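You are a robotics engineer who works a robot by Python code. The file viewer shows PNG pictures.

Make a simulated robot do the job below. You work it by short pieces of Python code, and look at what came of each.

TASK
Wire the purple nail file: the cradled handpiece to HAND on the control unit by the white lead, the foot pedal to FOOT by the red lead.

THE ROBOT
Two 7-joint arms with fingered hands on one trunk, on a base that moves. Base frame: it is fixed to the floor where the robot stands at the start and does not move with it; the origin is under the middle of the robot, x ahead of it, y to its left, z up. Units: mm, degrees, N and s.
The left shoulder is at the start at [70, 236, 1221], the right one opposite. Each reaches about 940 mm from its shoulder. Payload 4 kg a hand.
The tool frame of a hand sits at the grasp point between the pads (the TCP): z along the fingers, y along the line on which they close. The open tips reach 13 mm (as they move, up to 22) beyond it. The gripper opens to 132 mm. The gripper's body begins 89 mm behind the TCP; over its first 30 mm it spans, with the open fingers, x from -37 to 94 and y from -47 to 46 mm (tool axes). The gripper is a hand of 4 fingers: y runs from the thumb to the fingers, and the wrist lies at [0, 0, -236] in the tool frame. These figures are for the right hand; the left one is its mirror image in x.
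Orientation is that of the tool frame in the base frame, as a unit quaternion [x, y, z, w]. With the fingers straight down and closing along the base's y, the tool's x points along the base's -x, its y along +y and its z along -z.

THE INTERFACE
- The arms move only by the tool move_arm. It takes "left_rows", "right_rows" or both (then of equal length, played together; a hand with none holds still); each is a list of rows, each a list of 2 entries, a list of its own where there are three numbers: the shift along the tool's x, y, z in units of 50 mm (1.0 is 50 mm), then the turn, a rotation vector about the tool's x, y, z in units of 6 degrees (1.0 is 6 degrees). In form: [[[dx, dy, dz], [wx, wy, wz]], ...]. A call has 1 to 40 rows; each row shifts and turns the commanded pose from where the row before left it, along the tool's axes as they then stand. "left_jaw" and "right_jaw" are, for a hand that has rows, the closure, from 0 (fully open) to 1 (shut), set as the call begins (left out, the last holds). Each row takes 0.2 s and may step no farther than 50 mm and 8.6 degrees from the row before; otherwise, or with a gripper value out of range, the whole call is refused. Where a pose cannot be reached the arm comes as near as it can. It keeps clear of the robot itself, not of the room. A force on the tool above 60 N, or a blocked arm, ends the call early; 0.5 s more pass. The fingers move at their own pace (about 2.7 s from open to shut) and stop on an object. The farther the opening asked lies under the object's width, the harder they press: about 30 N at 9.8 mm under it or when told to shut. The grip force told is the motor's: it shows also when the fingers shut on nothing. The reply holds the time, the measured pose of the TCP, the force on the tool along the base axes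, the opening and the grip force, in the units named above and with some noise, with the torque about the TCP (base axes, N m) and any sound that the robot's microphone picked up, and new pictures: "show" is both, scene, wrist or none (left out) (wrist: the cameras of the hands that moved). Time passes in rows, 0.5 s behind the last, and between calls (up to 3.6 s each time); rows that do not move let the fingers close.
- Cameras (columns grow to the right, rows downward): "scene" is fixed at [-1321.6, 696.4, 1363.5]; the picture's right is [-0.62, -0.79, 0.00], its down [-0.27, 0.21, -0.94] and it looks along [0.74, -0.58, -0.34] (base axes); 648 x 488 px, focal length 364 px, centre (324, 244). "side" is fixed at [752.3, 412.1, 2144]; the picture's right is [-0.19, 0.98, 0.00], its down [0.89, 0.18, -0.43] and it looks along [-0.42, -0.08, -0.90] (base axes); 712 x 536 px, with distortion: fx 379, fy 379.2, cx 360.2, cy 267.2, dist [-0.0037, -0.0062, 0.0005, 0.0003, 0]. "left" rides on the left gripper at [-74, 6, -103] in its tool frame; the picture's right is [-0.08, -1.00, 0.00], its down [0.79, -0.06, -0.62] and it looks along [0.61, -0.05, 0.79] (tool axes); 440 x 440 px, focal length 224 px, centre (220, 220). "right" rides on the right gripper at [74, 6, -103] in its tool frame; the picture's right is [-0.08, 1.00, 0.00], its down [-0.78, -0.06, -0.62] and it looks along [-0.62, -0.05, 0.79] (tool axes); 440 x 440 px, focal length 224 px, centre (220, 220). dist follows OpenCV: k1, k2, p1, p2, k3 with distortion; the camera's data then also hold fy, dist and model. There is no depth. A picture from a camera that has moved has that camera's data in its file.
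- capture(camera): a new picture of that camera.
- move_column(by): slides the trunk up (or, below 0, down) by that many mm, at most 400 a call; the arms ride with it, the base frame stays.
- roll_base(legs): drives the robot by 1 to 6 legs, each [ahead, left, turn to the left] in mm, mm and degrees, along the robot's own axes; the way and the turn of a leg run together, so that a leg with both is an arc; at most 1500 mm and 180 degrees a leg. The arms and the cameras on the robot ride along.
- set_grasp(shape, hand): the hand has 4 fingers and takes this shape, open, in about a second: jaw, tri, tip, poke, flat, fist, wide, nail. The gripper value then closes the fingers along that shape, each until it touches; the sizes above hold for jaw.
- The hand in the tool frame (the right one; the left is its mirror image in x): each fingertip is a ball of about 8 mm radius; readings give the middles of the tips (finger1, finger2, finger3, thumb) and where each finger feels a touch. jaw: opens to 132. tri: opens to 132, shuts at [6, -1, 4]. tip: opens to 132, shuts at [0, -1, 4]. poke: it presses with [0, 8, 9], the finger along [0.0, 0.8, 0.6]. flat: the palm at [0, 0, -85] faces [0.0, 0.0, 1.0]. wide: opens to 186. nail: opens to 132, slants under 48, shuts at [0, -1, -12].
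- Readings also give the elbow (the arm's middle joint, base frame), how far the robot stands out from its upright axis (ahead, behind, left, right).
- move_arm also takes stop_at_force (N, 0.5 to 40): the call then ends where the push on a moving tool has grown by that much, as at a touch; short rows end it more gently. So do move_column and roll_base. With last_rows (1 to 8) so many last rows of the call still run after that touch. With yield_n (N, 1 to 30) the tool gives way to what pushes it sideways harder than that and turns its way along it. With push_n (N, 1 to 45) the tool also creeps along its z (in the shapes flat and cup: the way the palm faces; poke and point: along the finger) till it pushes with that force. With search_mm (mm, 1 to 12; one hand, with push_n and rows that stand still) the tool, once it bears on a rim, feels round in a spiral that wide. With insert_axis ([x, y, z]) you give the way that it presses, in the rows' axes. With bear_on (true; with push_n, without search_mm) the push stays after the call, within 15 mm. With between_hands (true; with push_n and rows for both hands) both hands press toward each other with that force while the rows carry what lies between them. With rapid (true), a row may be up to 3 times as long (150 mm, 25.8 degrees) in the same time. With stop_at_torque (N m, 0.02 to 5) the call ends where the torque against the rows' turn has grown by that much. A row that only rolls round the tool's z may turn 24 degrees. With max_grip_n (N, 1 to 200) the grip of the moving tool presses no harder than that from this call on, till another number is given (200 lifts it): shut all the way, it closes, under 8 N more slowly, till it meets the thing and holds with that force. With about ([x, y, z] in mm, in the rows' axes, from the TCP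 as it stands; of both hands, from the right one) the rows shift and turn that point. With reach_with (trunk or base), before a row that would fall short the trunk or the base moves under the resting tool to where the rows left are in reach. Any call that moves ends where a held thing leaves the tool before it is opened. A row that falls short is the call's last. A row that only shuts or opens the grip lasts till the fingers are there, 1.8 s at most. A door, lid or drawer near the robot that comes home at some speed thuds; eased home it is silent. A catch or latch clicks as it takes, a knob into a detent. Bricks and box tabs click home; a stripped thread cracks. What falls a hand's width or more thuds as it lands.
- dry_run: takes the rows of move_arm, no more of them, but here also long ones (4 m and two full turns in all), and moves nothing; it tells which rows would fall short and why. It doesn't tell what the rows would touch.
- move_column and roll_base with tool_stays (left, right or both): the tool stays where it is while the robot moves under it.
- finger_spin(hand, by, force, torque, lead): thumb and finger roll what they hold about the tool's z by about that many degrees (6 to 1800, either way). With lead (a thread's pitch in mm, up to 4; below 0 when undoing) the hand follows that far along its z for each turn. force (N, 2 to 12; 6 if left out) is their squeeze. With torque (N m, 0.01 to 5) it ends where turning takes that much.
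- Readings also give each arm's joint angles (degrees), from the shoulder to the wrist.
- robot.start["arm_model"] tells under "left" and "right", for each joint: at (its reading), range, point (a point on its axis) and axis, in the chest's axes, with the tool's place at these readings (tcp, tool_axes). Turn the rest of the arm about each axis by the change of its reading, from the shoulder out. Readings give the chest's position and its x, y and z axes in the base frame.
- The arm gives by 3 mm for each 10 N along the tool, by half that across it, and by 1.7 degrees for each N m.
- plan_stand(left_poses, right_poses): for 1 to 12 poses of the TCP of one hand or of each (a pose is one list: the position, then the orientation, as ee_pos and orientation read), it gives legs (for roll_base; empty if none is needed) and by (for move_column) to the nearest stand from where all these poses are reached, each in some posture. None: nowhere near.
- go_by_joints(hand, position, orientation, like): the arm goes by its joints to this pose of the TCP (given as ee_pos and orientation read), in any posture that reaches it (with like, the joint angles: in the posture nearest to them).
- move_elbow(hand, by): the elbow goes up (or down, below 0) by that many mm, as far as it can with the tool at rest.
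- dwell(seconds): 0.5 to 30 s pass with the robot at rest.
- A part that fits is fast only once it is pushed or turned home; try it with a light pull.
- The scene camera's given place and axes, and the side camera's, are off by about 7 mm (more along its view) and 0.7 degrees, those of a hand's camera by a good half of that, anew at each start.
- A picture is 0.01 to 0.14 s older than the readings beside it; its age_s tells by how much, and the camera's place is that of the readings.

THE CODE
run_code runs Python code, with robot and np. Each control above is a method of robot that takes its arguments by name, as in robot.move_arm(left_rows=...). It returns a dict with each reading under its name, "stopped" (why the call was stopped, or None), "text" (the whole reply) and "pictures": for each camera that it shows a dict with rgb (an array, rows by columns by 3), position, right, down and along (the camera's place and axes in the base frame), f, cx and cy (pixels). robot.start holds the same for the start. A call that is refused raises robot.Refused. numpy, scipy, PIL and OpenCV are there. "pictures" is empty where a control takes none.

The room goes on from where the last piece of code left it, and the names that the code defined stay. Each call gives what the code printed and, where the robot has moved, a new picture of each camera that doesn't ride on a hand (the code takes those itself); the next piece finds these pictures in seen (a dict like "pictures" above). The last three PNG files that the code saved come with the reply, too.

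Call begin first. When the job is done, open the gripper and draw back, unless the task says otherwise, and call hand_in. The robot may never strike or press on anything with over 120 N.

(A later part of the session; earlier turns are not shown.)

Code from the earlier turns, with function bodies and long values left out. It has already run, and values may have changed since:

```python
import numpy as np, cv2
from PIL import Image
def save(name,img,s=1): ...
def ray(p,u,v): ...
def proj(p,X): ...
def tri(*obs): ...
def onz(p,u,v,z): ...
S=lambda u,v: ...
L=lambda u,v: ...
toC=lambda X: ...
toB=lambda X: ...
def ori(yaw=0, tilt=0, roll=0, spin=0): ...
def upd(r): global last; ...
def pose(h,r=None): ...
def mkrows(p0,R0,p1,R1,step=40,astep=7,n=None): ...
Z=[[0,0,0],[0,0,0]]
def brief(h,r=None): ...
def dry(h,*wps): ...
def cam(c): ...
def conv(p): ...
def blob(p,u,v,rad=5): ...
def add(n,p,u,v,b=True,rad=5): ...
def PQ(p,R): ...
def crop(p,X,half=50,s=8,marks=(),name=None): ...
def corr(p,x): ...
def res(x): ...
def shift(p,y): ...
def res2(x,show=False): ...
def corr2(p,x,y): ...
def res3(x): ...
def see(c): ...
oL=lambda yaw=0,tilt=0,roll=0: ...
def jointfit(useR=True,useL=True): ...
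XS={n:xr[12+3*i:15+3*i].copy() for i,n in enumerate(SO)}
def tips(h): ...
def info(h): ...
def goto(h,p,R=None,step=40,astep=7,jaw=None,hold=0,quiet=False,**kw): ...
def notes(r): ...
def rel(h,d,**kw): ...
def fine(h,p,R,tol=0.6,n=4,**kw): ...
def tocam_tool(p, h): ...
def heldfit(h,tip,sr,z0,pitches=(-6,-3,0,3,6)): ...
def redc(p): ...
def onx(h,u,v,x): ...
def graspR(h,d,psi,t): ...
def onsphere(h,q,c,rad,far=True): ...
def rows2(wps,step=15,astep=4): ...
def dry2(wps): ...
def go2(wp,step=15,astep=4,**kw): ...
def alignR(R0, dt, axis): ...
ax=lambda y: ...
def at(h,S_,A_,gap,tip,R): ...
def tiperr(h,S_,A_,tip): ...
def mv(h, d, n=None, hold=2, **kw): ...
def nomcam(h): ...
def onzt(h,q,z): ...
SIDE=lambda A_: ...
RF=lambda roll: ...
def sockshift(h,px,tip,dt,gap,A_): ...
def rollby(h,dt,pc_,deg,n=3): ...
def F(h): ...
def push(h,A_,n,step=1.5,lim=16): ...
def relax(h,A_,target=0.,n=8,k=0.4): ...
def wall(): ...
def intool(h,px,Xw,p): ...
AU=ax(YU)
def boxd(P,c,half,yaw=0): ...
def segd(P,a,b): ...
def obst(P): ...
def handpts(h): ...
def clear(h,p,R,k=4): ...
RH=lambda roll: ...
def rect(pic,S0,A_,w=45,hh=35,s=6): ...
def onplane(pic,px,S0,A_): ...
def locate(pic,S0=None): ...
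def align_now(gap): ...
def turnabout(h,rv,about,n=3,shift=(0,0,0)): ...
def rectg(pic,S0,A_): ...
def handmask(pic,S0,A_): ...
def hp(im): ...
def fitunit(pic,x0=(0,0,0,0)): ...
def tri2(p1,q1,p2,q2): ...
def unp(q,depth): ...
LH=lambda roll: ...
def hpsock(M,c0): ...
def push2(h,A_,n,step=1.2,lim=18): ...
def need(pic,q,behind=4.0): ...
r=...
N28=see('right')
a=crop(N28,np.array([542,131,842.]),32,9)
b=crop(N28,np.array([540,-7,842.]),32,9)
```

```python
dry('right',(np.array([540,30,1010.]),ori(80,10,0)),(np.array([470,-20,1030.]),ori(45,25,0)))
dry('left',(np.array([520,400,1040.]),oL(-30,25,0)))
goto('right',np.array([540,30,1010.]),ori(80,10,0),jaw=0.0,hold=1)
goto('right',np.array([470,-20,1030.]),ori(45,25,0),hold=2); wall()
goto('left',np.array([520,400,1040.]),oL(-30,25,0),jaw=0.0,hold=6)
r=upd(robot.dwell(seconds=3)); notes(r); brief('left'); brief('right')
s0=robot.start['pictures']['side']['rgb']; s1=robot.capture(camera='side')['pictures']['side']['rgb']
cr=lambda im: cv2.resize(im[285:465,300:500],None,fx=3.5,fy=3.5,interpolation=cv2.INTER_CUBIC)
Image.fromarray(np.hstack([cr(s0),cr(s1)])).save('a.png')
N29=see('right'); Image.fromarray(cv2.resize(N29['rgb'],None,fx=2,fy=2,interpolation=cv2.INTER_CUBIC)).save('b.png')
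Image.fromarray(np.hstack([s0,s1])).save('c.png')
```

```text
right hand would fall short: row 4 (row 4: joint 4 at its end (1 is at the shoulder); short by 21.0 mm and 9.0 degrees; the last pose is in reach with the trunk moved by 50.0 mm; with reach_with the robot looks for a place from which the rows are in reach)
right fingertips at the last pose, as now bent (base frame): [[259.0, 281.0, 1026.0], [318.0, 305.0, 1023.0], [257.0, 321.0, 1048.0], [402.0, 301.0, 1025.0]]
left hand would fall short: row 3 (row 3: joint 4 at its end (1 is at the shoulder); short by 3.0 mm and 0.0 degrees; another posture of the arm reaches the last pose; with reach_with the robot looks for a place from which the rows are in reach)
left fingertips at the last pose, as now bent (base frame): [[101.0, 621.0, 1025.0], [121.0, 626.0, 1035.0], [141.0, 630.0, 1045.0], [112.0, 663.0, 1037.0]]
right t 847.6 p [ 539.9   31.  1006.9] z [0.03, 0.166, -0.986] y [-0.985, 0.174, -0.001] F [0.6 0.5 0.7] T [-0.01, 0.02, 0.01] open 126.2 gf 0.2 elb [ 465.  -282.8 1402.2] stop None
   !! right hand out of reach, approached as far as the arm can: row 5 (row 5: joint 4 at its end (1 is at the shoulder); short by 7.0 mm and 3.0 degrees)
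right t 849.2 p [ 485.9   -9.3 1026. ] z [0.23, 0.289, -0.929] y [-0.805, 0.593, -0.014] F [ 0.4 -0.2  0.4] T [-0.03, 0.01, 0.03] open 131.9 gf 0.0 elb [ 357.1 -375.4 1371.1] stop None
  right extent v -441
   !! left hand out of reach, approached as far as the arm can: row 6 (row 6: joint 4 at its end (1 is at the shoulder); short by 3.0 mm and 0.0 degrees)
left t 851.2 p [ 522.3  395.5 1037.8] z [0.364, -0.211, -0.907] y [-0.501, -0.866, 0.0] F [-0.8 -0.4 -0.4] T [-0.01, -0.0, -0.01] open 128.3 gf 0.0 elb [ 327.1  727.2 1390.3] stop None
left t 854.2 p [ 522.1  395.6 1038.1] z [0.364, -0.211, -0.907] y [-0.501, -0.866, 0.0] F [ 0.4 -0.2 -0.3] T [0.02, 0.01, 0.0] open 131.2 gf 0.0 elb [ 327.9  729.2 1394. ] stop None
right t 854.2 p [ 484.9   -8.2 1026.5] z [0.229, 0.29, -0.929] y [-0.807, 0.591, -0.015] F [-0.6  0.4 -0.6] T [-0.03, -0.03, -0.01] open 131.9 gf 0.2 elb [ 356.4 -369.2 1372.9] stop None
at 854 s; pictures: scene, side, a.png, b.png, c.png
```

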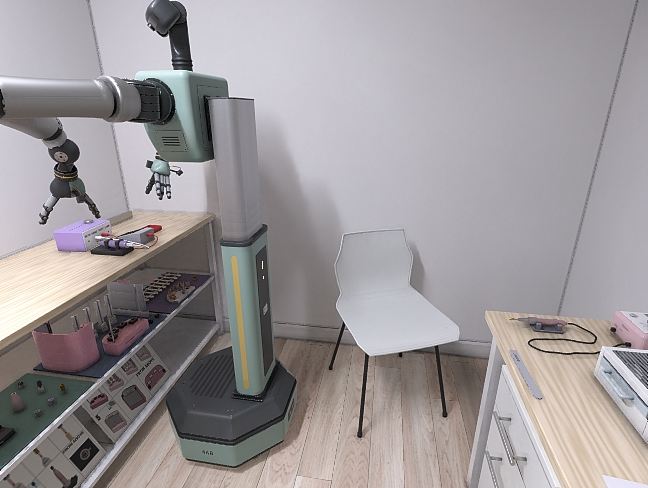

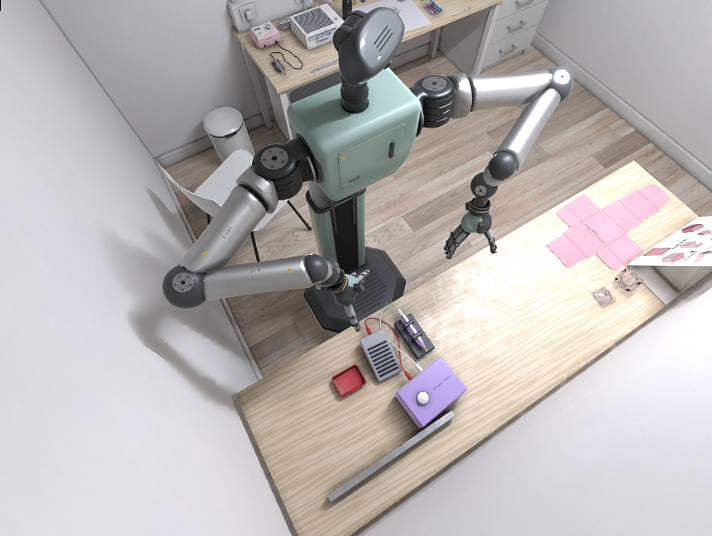

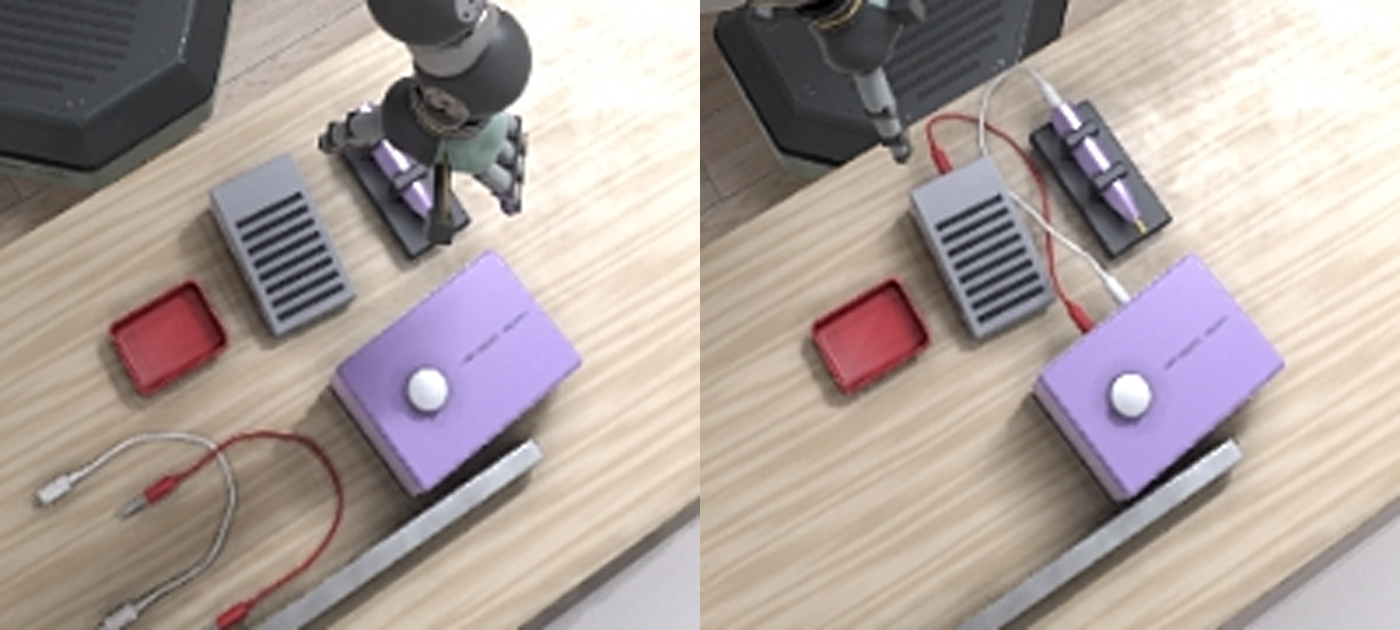

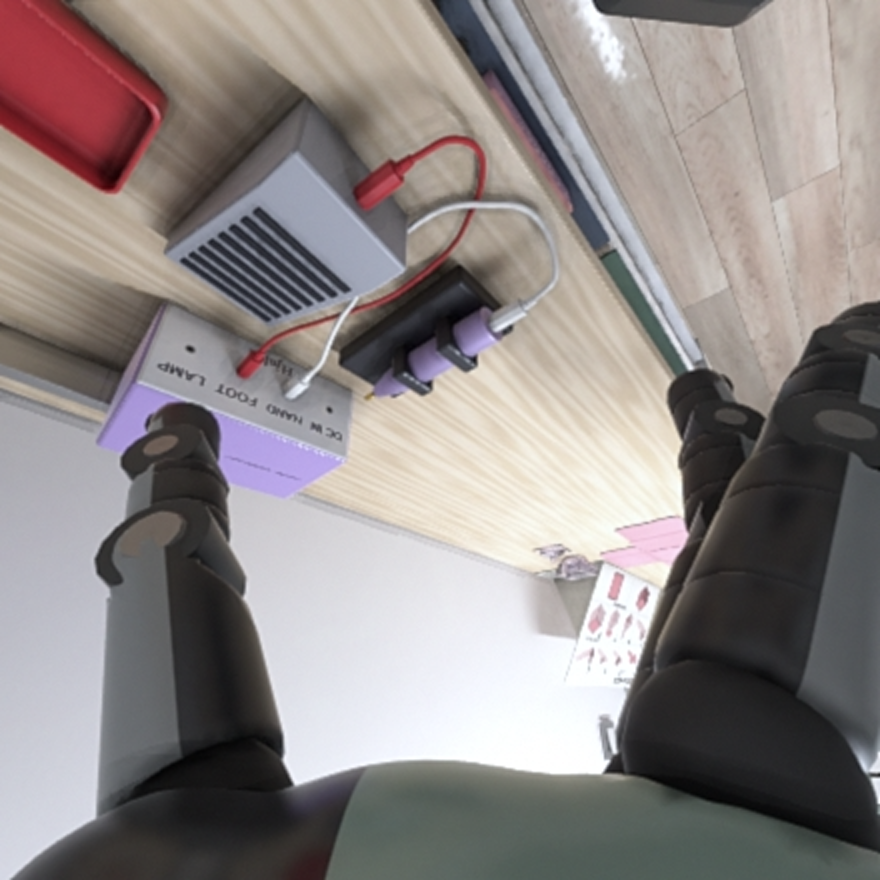

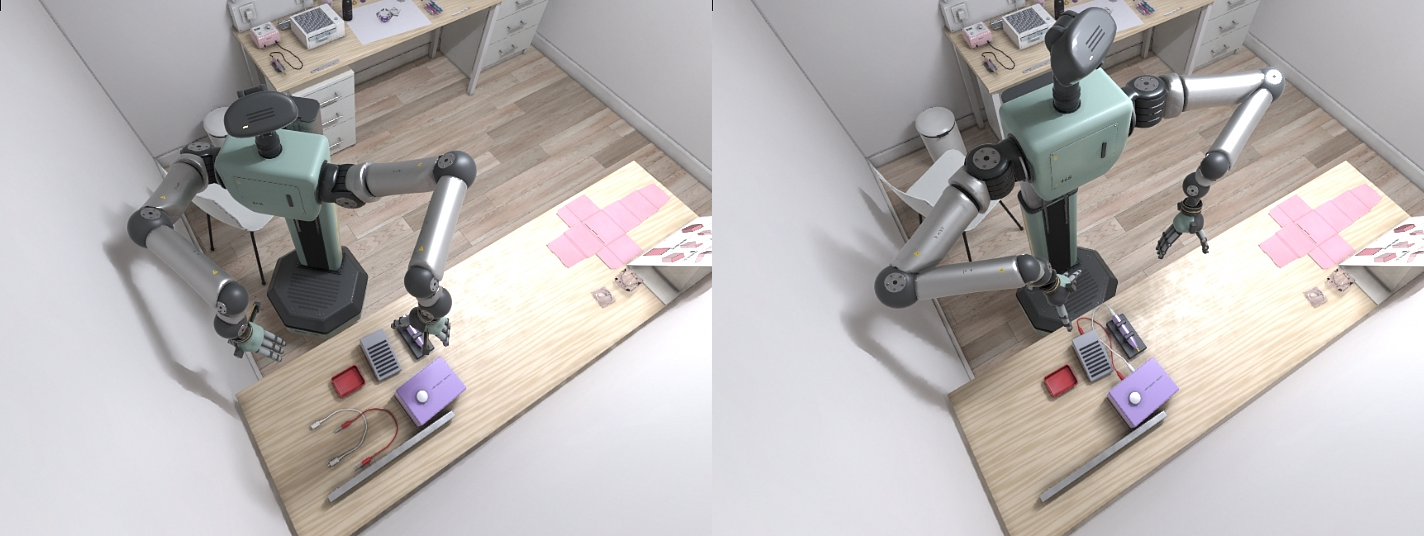

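Request:
hand_in()

```text
Handed in.
```

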